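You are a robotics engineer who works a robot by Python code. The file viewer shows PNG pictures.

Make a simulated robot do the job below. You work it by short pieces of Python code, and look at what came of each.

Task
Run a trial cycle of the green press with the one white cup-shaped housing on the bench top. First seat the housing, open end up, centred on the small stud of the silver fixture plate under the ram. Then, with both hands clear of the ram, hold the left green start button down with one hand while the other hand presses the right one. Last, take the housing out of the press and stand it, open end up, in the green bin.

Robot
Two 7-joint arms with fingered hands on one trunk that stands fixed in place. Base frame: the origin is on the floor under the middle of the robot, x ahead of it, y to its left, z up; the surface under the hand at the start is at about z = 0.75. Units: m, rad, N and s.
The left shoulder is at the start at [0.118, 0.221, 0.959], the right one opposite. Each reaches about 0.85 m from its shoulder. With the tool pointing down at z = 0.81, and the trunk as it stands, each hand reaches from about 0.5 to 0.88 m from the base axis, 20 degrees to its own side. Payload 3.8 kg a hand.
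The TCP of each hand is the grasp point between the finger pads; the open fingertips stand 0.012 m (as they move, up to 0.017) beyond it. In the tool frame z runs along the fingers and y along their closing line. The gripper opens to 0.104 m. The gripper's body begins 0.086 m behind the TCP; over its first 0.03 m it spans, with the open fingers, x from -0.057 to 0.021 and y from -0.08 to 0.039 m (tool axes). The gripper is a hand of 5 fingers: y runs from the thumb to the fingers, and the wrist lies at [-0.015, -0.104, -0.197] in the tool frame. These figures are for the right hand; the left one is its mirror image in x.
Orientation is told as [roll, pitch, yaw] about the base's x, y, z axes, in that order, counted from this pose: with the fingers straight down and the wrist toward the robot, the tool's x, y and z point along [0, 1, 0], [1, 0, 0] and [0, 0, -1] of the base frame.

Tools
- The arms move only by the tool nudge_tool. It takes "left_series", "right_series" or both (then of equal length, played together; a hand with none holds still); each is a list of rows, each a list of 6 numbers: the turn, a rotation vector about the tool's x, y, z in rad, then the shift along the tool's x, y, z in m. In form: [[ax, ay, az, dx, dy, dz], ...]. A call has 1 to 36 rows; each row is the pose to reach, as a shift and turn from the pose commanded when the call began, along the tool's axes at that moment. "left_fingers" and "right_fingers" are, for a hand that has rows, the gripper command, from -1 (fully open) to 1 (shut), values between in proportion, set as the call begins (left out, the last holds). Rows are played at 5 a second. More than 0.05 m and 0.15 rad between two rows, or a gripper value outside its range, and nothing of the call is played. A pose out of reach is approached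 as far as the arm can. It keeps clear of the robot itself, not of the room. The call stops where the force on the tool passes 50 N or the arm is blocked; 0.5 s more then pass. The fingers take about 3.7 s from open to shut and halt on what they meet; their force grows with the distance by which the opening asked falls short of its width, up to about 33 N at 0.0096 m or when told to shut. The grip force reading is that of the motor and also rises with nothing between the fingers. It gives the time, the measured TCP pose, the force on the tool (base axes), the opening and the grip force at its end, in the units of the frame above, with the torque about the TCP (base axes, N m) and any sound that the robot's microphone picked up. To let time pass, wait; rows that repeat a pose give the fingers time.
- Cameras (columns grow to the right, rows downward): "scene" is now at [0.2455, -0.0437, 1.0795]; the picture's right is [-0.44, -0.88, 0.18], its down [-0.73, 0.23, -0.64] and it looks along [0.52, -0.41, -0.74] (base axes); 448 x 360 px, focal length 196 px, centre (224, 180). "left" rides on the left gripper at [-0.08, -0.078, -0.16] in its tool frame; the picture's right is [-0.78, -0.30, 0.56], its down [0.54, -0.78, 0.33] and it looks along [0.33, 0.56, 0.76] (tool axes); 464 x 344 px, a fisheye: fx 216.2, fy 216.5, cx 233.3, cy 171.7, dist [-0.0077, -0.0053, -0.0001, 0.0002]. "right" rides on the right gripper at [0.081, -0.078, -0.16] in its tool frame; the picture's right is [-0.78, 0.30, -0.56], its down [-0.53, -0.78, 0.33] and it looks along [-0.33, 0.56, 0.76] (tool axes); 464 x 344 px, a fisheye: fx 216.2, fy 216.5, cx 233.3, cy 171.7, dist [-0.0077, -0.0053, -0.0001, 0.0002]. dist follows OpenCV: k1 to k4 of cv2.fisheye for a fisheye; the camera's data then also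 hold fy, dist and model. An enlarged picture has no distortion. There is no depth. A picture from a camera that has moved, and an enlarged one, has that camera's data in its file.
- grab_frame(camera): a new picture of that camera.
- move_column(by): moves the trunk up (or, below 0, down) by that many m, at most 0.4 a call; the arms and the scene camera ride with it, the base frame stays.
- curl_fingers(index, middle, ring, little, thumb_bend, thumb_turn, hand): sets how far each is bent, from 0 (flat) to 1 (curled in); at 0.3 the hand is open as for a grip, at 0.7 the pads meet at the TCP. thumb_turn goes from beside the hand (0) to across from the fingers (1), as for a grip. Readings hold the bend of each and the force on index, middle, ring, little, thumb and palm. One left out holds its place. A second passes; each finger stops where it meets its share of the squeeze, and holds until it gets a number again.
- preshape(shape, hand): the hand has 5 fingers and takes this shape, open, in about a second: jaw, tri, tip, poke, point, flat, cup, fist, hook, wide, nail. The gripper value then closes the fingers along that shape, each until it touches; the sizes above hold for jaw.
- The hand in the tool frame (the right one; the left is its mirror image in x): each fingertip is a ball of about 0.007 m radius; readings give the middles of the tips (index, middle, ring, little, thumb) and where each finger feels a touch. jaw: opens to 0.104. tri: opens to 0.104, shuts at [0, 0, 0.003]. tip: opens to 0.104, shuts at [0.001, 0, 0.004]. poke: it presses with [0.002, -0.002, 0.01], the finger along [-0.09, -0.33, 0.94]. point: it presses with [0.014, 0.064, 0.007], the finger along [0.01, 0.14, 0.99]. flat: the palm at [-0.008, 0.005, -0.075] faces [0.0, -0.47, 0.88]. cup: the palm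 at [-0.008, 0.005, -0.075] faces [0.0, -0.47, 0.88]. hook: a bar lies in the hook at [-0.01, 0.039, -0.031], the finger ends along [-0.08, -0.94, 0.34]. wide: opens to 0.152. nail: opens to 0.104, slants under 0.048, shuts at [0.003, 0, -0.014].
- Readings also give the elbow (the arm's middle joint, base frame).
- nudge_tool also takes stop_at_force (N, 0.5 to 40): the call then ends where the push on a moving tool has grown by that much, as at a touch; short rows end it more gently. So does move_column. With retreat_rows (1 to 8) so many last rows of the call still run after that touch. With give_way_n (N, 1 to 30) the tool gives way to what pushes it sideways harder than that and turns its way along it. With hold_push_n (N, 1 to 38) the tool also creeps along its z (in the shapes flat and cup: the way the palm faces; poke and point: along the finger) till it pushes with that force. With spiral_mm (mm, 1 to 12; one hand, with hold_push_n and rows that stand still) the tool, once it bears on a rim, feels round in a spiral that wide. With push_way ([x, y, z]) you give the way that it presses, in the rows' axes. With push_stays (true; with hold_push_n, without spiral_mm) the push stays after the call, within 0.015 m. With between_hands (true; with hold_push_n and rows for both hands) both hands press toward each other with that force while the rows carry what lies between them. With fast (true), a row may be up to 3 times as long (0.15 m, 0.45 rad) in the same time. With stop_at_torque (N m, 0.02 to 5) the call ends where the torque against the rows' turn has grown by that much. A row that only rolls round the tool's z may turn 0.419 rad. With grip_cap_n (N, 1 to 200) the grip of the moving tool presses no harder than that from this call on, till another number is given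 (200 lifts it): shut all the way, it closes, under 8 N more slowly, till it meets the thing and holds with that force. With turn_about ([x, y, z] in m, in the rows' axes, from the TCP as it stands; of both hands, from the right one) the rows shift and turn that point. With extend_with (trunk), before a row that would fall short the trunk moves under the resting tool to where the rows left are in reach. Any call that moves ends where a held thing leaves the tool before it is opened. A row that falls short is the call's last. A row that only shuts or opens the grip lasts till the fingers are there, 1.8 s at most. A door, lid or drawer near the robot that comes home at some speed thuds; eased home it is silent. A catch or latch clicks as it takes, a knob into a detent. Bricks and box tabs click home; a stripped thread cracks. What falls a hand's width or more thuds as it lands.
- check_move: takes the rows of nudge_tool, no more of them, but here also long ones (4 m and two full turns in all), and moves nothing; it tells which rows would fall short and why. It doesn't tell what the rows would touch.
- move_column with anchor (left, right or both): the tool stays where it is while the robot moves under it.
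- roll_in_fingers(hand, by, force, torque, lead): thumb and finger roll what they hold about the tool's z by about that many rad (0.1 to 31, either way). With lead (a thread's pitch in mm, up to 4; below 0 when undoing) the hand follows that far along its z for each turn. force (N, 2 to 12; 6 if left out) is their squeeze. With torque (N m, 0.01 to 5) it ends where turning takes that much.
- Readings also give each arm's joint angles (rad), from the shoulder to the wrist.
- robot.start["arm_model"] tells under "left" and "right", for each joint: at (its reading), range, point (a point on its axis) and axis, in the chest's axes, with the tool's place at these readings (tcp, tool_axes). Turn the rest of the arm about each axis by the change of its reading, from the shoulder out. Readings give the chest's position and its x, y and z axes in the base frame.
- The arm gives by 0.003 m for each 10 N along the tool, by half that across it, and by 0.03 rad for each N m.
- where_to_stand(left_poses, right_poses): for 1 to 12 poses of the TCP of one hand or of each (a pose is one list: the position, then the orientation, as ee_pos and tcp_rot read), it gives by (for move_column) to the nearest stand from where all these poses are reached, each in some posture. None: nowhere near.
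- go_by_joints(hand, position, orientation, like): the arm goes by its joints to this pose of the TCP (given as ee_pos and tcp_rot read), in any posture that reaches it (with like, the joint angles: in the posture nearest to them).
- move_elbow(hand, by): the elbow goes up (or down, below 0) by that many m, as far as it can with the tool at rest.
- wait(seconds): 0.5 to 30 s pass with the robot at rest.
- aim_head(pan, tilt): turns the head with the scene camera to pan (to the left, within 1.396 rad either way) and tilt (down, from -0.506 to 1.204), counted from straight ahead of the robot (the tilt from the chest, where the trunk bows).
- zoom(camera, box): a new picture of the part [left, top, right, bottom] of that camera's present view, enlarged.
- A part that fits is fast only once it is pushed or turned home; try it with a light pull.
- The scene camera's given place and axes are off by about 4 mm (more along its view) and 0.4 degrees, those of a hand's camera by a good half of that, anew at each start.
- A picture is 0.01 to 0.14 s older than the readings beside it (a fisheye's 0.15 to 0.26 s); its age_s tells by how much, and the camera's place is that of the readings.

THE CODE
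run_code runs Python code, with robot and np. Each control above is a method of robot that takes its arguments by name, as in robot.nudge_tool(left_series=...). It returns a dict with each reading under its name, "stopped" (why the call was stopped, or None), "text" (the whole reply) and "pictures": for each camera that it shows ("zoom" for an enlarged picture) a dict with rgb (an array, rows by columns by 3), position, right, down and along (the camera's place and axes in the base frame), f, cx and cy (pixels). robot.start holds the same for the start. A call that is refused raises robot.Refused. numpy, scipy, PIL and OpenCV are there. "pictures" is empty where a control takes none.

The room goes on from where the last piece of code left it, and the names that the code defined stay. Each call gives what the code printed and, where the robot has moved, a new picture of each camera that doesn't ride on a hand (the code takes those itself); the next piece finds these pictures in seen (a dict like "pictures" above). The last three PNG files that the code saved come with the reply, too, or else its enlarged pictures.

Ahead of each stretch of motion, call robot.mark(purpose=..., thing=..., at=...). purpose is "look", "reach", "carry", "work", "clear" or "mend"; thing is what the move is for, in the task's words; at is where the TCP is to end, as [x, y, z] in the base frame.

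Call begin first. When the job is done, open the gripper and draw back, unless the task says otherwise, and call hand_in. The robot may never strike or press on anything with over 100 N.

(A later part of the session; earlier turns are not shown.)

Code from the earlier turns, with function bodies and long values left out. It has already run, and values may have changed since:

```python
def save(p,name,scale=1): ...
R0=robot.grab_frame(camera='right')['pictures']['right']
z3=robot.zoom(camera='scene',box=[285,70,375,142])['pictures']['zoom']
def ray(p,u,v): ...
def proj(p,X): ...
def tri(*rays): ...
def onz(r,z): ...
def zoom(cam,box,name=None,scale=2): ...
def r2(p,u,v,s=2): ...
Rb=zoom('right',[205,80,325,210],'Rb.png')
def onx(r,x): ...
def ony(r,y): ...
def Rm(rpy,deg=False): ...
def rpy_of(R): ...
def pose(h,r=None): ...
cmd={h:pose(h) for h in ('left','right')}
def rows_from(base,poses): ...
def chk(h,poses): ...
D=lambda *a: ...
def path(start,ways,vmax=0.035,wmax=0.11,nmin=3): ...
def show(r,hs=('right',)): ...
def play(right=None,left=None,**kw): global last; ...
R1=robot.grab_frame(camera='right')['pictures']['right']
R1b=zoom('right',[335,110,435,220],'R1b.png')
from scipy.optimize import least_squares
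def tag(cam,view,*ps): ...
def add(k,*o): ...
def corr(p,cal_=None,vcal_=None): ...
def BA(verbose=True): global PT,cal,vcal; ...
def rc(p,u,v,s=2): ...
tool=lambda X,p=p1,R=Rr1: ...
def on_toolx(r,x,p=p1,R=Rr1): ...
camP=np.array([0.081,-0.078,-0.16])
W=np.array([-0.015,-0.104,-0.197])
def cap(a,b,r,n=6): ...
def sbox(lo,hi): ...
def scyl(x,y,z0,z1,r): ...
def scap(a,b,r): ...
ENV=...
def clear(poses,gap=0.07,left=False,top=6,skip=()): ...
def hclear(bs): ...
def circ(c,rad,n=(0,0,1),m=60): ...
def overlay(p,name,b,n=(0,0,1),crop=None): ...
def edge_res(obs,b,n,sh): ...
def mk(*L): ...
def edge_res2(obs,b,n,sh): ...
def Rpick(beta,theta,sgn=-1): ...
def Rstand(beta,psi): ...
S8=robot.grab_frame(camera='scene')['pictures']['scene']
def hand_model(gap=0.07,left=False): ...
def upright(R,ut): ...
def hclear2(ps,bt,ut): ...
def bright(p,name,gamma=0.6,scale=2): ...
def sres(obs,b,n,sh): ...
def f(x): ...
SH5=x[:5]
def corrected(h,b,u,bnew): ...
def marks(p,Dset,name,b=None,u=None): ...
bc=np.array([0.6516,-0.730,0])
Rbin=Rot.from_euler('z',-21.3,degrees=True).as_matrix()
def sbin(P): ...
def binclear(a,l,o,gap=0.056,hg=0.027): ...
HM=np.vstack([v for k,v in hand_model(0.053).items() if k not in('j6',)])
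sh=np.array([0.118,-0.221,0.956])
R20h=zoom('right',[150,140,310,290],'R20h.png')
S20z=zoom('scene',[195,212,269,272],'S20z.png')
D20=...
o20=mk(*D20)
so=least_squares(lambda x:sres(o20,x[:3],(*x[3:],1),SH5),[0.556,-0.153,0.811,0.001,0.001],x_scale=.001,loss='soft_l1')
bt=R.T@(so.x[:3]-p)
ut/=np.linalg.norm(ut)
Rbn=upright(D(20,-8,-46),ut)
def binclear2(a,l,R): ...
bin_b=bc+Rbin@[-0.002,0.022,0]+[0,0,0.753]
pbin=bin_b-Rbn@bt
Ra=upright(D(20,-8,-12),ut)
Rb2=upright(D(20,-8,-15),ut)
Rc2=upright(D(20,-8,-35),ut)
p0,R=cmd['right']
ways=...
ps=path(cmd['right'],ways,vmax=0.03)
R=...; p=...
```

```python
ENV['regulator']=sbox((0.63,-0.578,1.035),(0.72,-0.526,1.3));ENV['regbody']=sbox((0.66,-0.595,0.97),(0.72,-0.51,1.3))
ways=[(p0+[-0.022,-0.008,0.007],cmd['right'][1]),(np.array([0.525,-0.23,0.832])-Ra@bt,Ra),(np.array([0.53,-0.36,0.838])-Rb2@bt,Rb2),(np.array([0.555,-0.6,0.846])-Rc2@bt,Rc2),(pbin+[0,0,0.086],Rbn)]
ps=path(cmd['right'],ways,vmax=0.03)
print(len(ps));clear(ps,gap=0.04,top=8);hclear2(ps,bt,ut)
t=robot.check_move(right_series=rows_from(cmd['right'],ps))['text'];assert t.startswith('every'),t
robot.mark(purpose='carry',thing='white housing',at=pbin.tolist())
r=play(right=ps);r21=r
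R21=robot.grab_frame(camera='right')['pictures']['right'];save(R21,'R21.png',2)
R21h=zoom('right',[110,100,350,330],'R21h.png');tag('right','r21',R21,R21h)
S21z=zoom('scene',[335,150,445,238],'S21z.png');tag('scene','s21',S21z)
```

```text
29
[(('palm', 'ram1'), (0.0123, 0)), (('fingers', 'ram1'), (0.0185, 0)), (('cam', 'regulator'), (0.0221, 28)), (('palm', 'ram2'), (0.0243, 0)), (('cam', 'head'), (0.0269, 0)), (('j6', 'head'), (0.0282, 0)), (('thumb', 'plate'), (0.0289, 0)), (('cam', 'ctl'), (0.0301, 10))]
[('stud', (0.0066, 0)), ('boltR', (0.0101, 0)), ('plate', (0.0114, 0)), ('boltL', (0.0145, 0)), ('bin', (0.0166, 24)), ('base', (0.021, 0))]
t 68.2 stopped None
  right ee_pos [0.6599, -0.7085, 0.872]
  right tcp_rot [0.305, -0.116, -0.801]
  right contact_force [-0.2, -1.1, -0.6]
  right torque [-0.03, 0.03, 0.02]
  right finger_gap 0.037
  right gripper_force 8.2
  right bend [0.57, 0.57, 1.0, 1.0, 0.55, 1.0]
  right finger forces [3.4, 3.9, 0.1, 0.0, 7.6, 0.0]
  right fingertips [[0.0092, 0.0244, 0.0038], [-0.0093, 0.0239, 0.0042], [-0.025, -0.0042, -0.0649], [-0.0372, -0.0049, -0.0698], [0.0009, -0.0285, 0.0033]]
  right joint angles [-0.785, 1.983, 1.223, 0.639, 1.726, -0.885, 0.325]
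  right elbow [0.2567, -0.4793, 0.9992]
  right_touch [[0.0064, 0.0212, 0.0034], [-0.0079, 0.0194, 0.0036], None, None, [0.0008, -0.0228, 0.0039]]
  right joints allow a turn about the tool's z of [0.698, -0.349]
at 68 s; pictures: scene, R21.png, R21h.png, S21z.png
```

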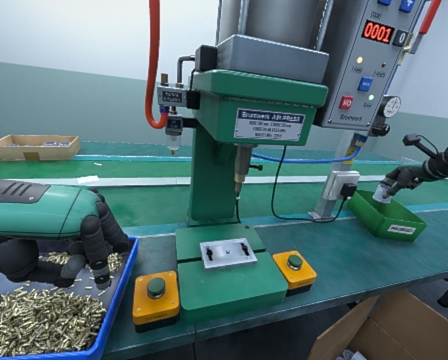

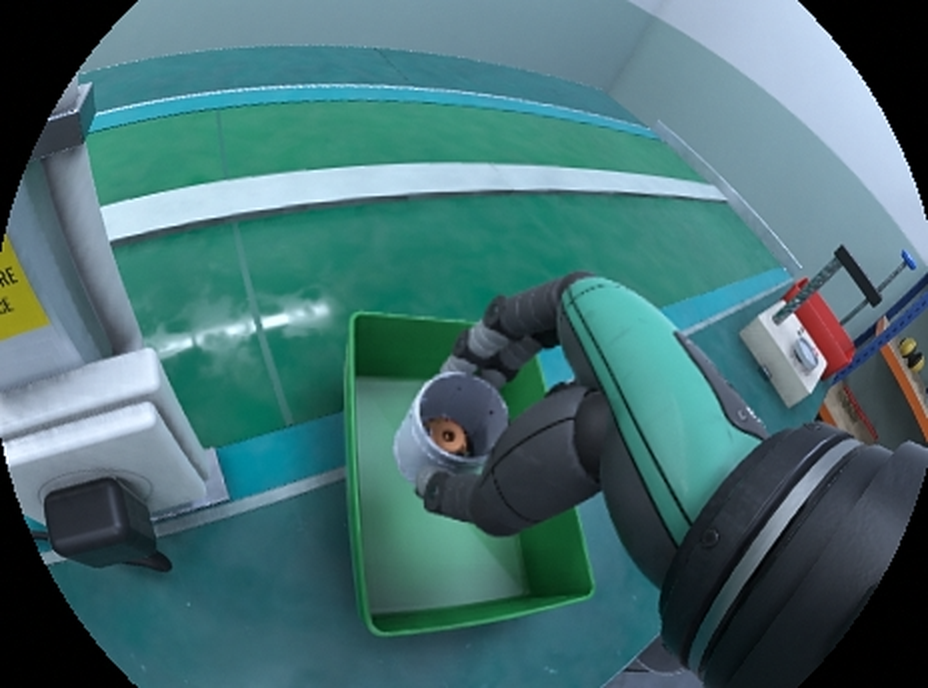

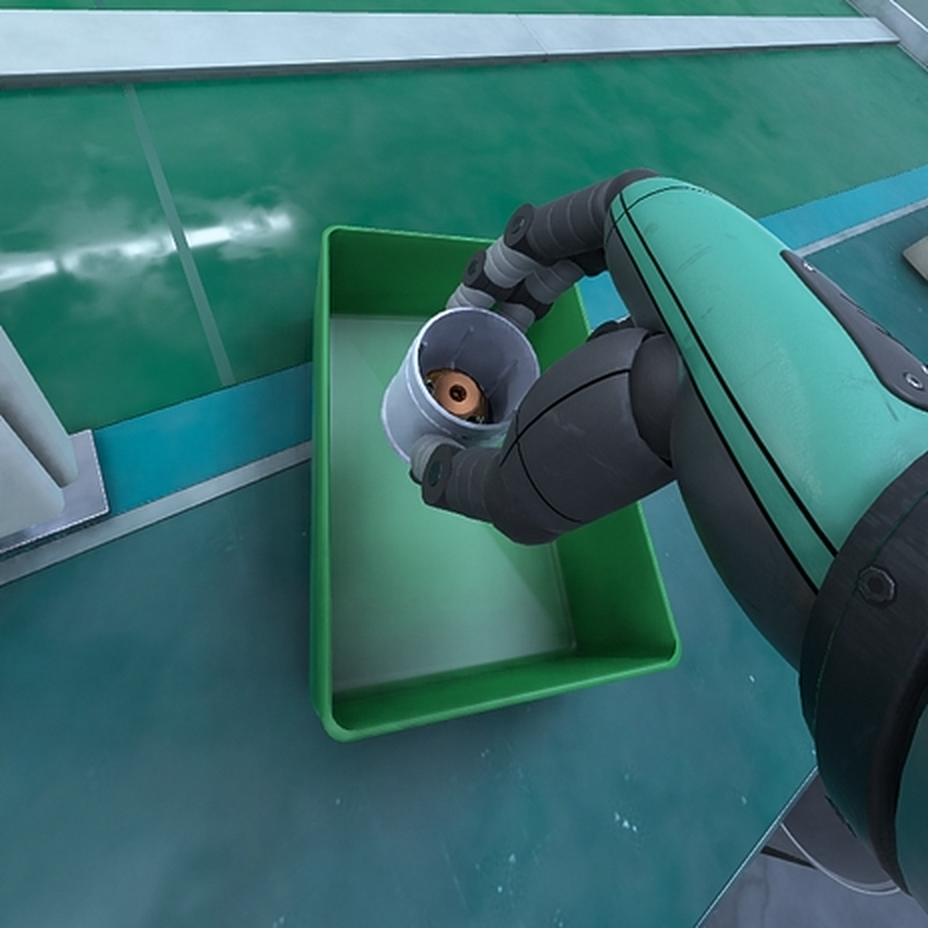

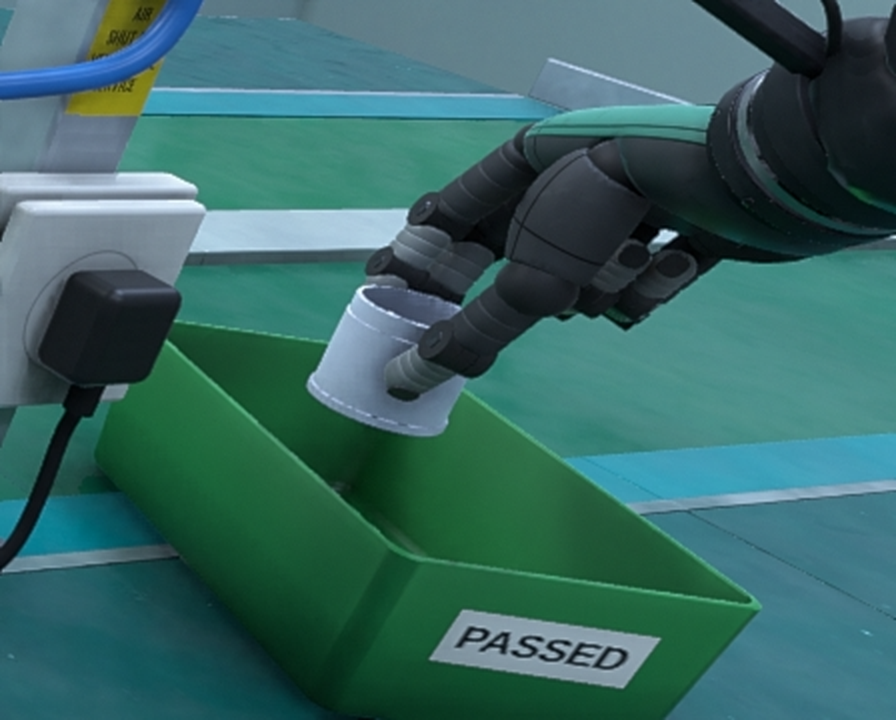

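```python
print('FL',tri(rc(R21h,333,735),rc(R1b,268,498),rc(z3,448,386),rc(S21z,400,551)))
print('FR',tri(rc(R21h,677,662),rc(R1b,661,660),rc(z3,779,429),rc(S21z,759,604)))
print('BL',tri(rc(R21h,326,229),rc(R1b,208,224),rc(z3,238,120)))
loc=lambda X:((X-bc)@Rbin).round(4)
print('rim inner',[loc(onz(rc(R21h,*uv),0.825)) for uv in[(329,260),(331,690),(583,300),(639,505),(670,630),(500,699),(420,238)]])
print('floor',[loc(onz(rc(R21h,*uv),0.753)) for uv in[(331,314),(333,692),(578,655),(557,548)]])
D21=[(R21h,'top',[(413,360),(475,307),(541,372),(480,428)]),(R21h,'bot',[(382,415),(397,450)]),(R21h,'in',[(458,392)]),(S21z,'top',[(359,291),(400,318)]),(S21z,'bot',[(307,385),(370,425),(425,436)]),(S21z,'side',[(330,345),(456,400)])]
o21=mk(*D21);so=least_squares(lambda x:sres(o21,x[:3],(*x[3:],1),SH5),[0.658,-0.709,0.84,0.001,0.001],x_scale=.001,loss='soft_l1');print(so.x,so.fun.round(1),loc(so.x[:3]))
p,R=pose('right');print(loc(p+R@bt),R@ut)
```

```text
FL (array([ 0.5886, -0.6399,  0.8228]), [0.001, 0.0014, 0.0013, 0.0016])
FR (array([ 0.544 , -0.7552,  0.8232]), [0.0014, 0.0011, 0.0008, 0.0009])
BL (array([ 0.7602, -0.7048,  0.8251]), [0.0031, 0.0012, 0.002])
rim inner [array([0.0772, 0.0637, 0.825 ]), array([-0.0801,  0.0628,  0.825 ]), array([ 0.064 , -0.0632,  0.825 ]), array([-0.0362, -0.0623,  0.825 ]), array([-0.0805, -0.0605,  0.825 ]), array([-0.0904,  0.01  ,  0.825 ]), array([0.0945, 0.0202, 0.825 ])]
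floor [array([0.0916, 0.0537, 0.753 ]), array([-0.0817,  0.0529,  0.753 ]), array([-0.0846, -0.0577,  0.753 ]), array([-0.0393, -0.0578,  0.753 ])]
[ 0.6592 -0.7082  0.8387  0.0054  0.0008] [ 3.6  0.7 -0.2 -0.4  2.6 -1.4  1.1 -1.9  1.2 -2.4 -0.5 -0.5  0.8  0.7
 -2.3  1.3] [-0.0009  0.0231  0.8387]
[-0.0008  0.0229  0.8402] [-0.001  -0.0005  1.    ]
at 68 s; pictures: none, as the robot has not moved
```

```python
p0,R=cmd['right'];sd=Rbin@[0,-0.0015,0]
ds=list(np.arange(0.005,0.0801,0.005))+[0.0825,0.0845,0.086,0.0872,0.0884,0.0896,0.0908]
r=play(right=[(p0+sd*min(1,d/0.03)-[0,0,d],R) for d in ds],stop_at_force=2.5);r22=r
R22h=zoom('right',[110,100,350,330],'R22h.png');tag('right','r22',R22h)
S22z=zoom('scene',[335,160,445,248],'S22z.png');tag('scene','s22',S22z)
p,R=pose('right');print(loc(p+R@bt))
```

```text
t 72.9 stopped stopped in row 21 (right hand): the force on the tool changed by as much as was asked; the commanded pose now lies on the row's line, as far along as the tool got
  right ee_pos [0.66, -0.7102, 0.7858]
  right tcp_rot [0.304, -0.118, -0.801]
  right contact_force [-0.3, 0.1, 0.8]
  right torque [0.02, -0.02, 0.01]
  right finger_gap 0.0369
  right gripper_force 7.9
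  right bend [0.57, 0.57, 1.0, 1.0, 0.55, 1.0]
  right finger forces [3.4, 4.1, 0.0, 0.1, 7.6, 0.0]
  right fingertips [[0.0092, 0.0244, 0.0038], [-0.0093, 0.0239, 0.0042], [-0.025, -0.0042, -0.0649], [-0.0372, -0.0049, -0.0698], [0.0009, -0.0285, 0.0033]]
  right joint angles [-0.927, 1.936, 1.122, 0.719, 1.85, -0.679, 0.342]
  right elbow [0.249, -0.485, 0.9783]
  right_touch [[0.0065, 0.0195, 0.0026], [-0.0069, 0.0181, 0.0033], None, None, [-0.0003, -0.0223, 0.0035]]
  right joints allow a turn about the tool's z of [0.698, -0.349]
  stopped in row 21 (right hand) the force on the tool changed by as much as was asked; the commanded pose now lies on the row's line, as far along as the tool got
[-0.0001  0.0213  0.754 ]
at 73 s; pictures: scene, R22h.png, S22z.png
```

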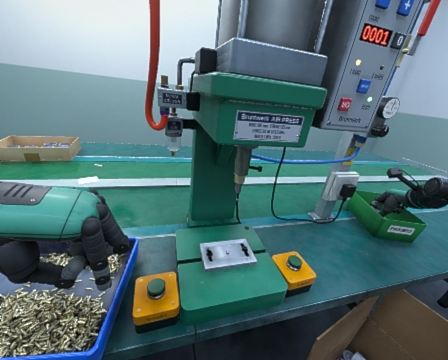

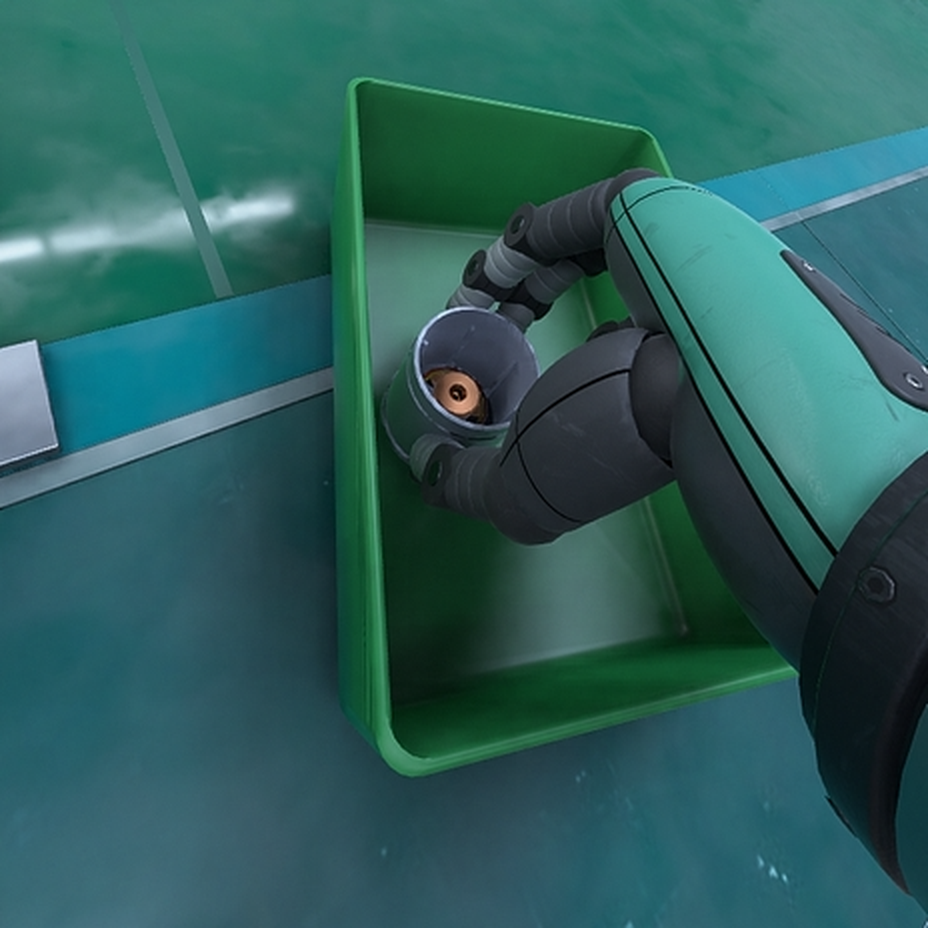

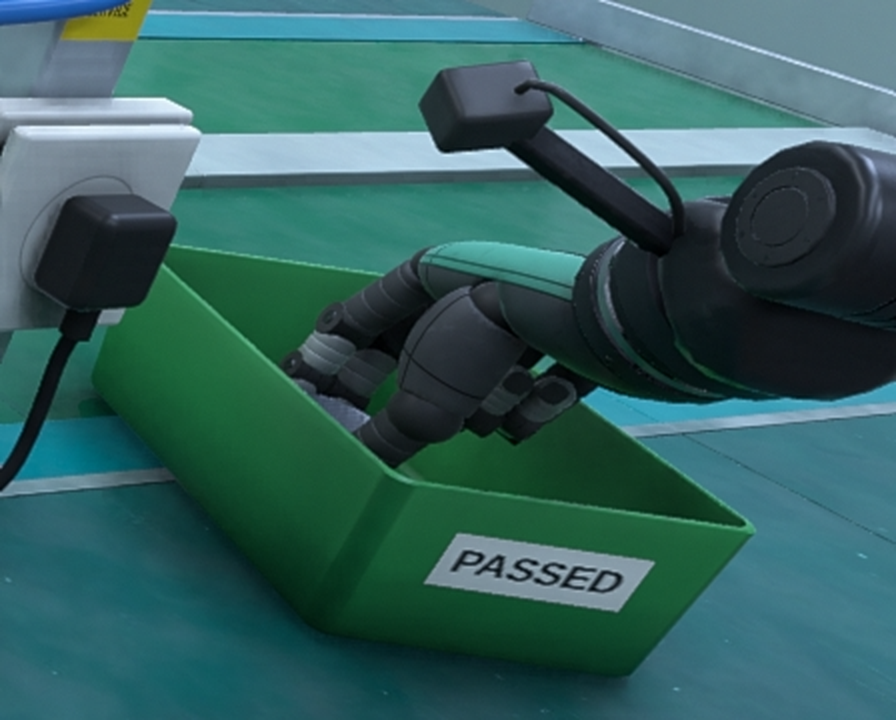

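```python
p0,R=cmd['right'];hbin=p0+R@bt
ENV['housing']=scyl(hbin[0],hbin[1],0.753,0.798,0.0222)
pend=np.array([0.54,-0.64,0.93])
up=path(cmd['right'],[(p0+[-0.001,0.001,0.07],R)],vmax=0.02)
back=path(up[-1],[(pend,R)],vmax=0.026)
clear([cmd['right']]+up,gap=0.062,top=5);clear(back,gap=0.1,top=4)
t=robot.check_move(right_series=rows_from(cmd['right'],up+back))['text'];assert t.startswith('every'),t
robot.mark(purpose='clear',thing='white housing',at=pend.tolist())
r=play(right=[cmd['right']],right_fingers=-0.2)
assert not r['stopped'] and r['right_finger_gap']>0.056
r=play(right=up)
assert not r['stopped']
R23h=zoom('right',[130,130,330,330],'R23h.png');tag('right','r23',R23h)
r=play(right=back,right_fingers=-1)
R24=robot.grab_frame(camera='right')['pictures']['right'];tag('right','r24',R24)
c=proj(corr(R24),hbin+[0,0,0.03])[0];R24h=zoom('right',[c[0]-70,c[1]-70,c[0]+70,c[1]+70],'R24h.png');tag('right','r24',R24h)
S24=robot.grab_frame(camera='scene')['pictures']['scene'];tag('scene','s24',S24);save(S24,'S24.png',2.5)
```

```text
[(('thumb', 'housing'), (0.0062, 0)), (('fingers', 'housing'), (0.0098, 1)), (('curled', 'bin'), (0.0099, 0)), (('thumb', 'bin'), (0.0106, 0)), (('curled', 'housing'), (0.0123, 0))]
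[(('thumb', 'bin'), (0.0188, 0)), (('cam', 'regulator'), (0.0224, 0)), (('cam', 'regbody'), (0.0377, 0)), (('fingers', 'bin'), (0.0519, 0))]
t 74.7 stopped None
  right ee_pos [0.6589, -0.7097, 0.7858]
  right tcp_rot [0.304, -0.116, -0.801]
  right contact_force [0.7, -0.6, 0.0]
  right torque [-0.01, 0.02, 0.01]
  right finger_gap 0.0622
  right gripper_force 0.0
  right bend [0.46, 0.46, 0.96, 0.97, 0.46, 1.0]
  right finger forces [0.1, 0.0, 0.1, 0.0, 0.0, 0.0]
  right fingertips [[0.0102, 0.0383, 0.0041], [-0.0091, 0.038, 0.003], [-0.0255, -0.0071, -0.0555], [-0.0374, -0.0073, -0.0627], [-0.0007, -0.0403, 0.0026]]
  right joint angles [-0.927, 1.936, 1.122, 0.717, 1.852, -0.679, 0.342]
  right elbow [0.249, -0.485, 0.9783]
  left_mean force [-0.18, -0.02, 0.17]
  right_mean force [-0.02, 0.03, 0.39]
  right joints allow a turn about the tool's z of [0.698, -0.349]
t 76.2 stopped None
  right ee_pos [0.6568, -0.7101, 0.8558]
  right tcp_rot [0.306, -0.116, -0.802]
  right contact_force [0.1, 0.7, 0.1]
  right torque [0.01, -0.05, -0.02]
  right finger_gap 0.0622
  right gripper_force 0.0
  right bend [0.46, 0.46, 0.95, 0.96, 0.46, 1.0]
  right finger forces [0.1, 0.0, 0.1, 0.0, 0.1, 0.0]
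  right fingertips [[0.0102, 0.0383, 0.0041], [-0.0091, 0.038, 0.003], [-0.0249, -0.0071, -0.0554], [-0.0361, -0.0077, -0.0623], [-0.0007, -0.0403, 0.0026]]
  right joint angles [-0.757, 1.955, 1.117, 0.696, 1.772, -0.831, 0.349]
  right elbow [0.2461, -0.4807, 1.0012]
  right joints allow a turn about the tool's z of [0.698, -0.349]
t 78.4 stopped None
  right ee_pos [0.5382, -0.6397, 0.9308]
  right tcp_rot [0.305, -0.121, -0.803]
  right contact_force [0.2, 0.1, 1.0]
  right torque [0.02, 0.0, -0.01]
  right finger_gap 0.0961
  right gripper_force 0.1
  right bend [0.31, 0.3, 0.95, 0.96, 0.35, 0.97]
  right finger forces [0.1, 0.0, 0.0, 0.0, 0.1, 0.0]
  right fingertips [[0.0093, 0.0577, 0.0036], [-0.0074, 0.059, 0.0038], [-0.0249, -0.0071, -0.0554], [-0.0361, -0.0077, -0.0623], [-0.0003, -0.0584, 0.0011]]
  right joint angles [-0.29, 1.445, 1.216, 1.511, 1.225, -1.292, 0.66]
  right elbow [0.1214, -0.5145, 0.9438]
  right joints allow a turn about the tool's z of [1.92, -1.571]
at 80 s; pictures: scene, R23h.png, R24h.png, S24.png
```

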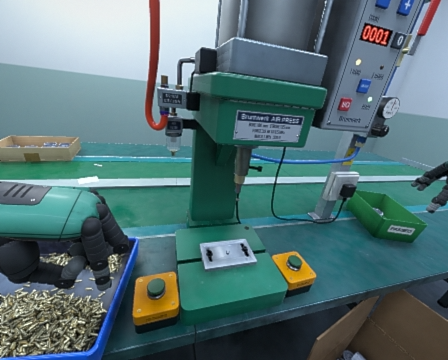

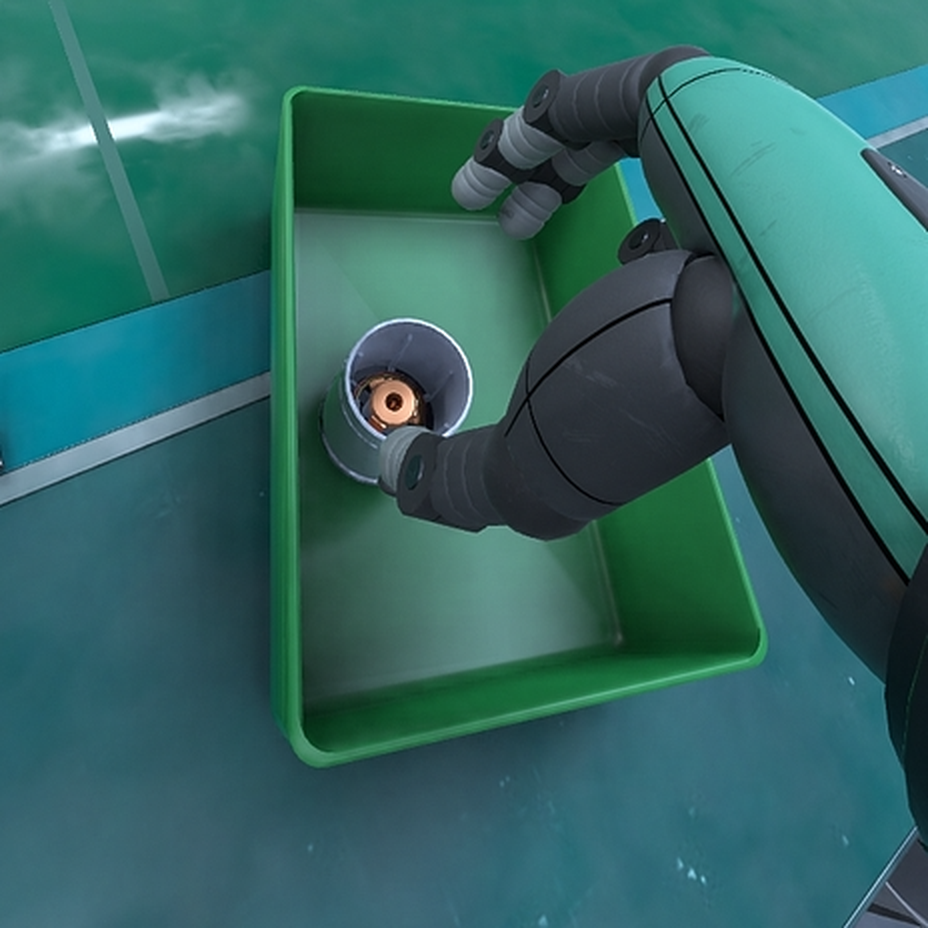

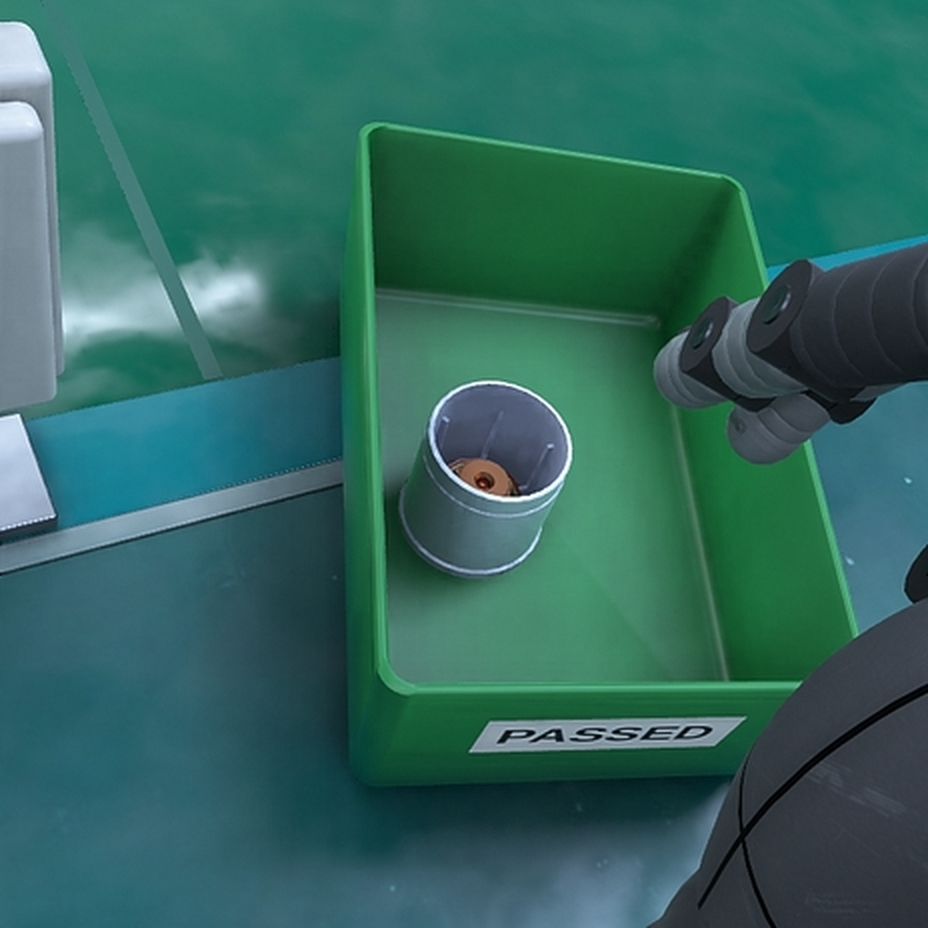

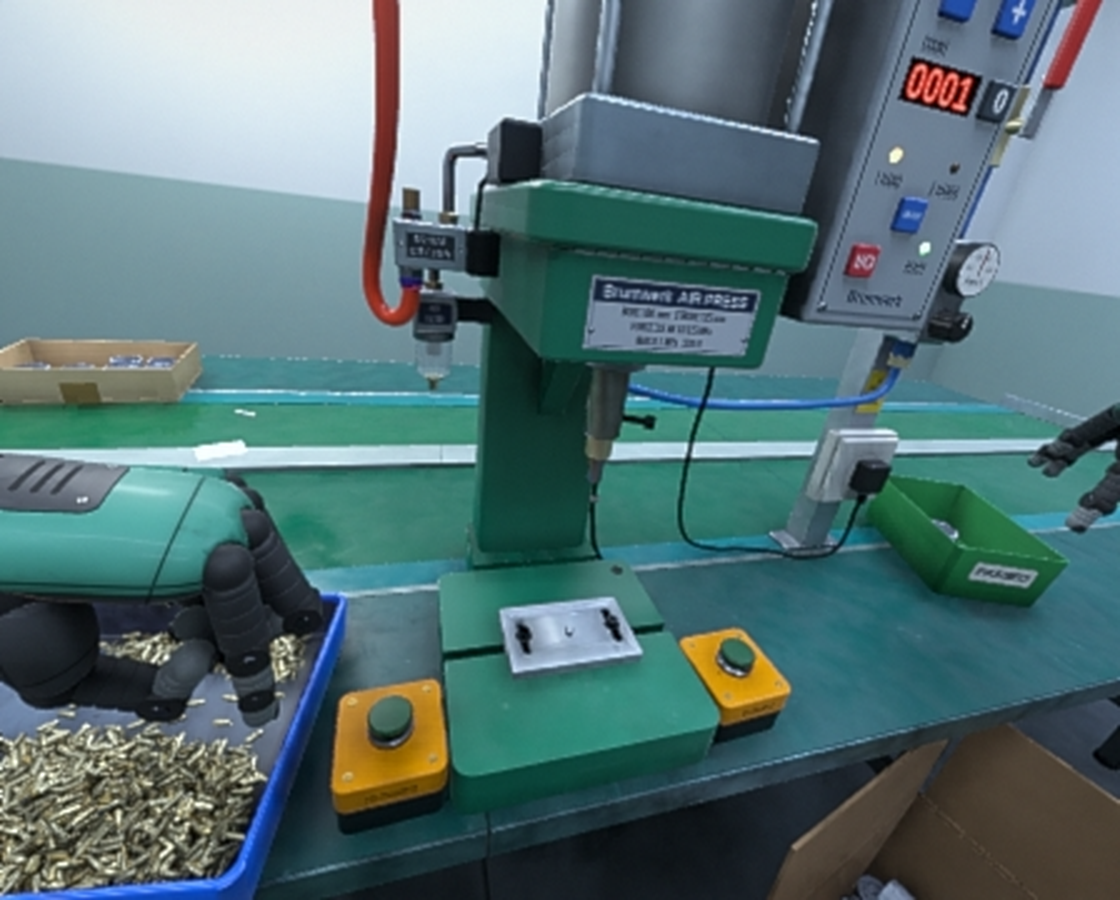

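```python
robot.mark(purpose='clear',thing='left green start button',at=cmd['left'][0].tolist())
r=robot.preshape(shape='jaw',hand='left');last=r
print(r['left_finger_gap'],r['right_finger_gap'],r['left_finger forces'],r['right_finger forces'],r['stopped'])
zoom('right',[c[0]-70,c[1]-70,c[0]+70,c[1]+70],'end.png');
```

```text
0.0954 0.0961 [0.1, 0.0, 0.0, 0.0, 0.1, 0.0] [0.0, 0.0, 0.1, 0.1, 0.0, 0.1] None
at 82 s; pictures: scene, end.png
```

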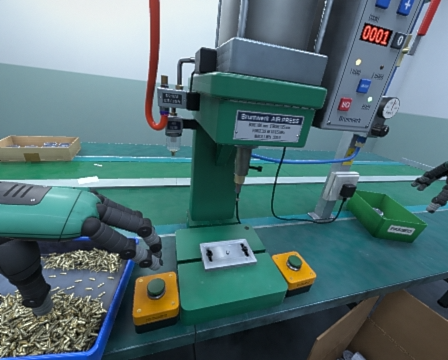

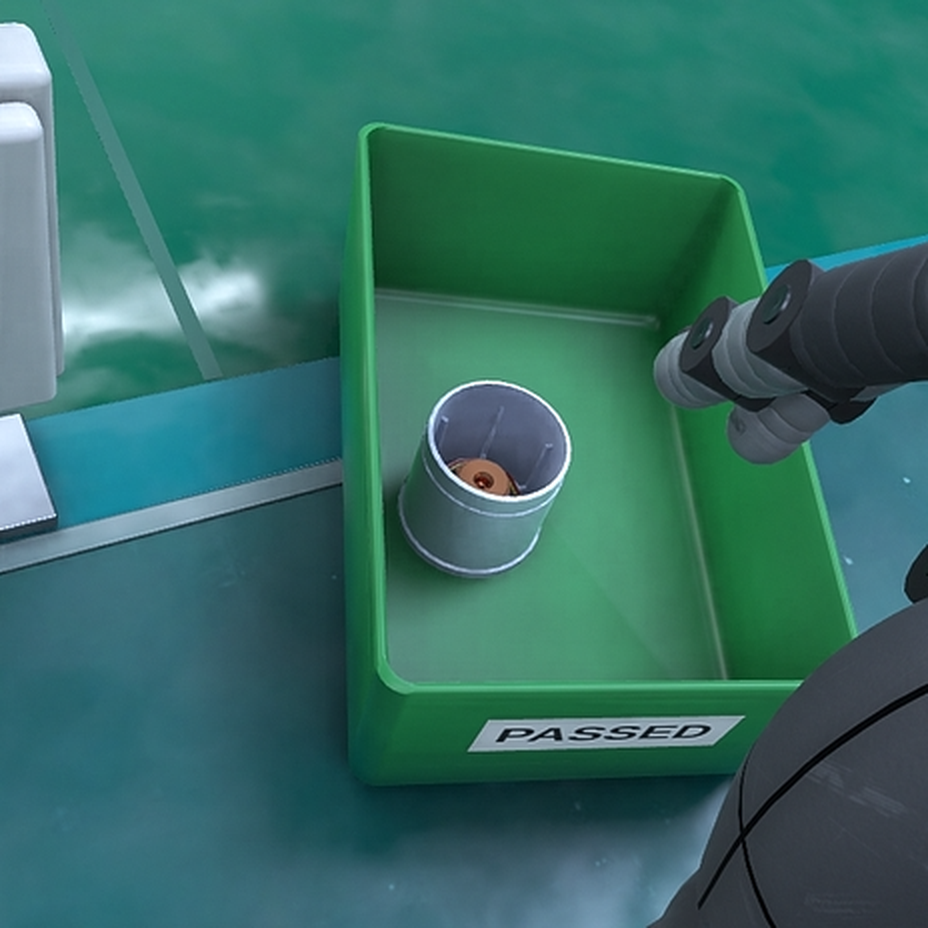

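Request:
hand_in()

```text
Handed in.
```

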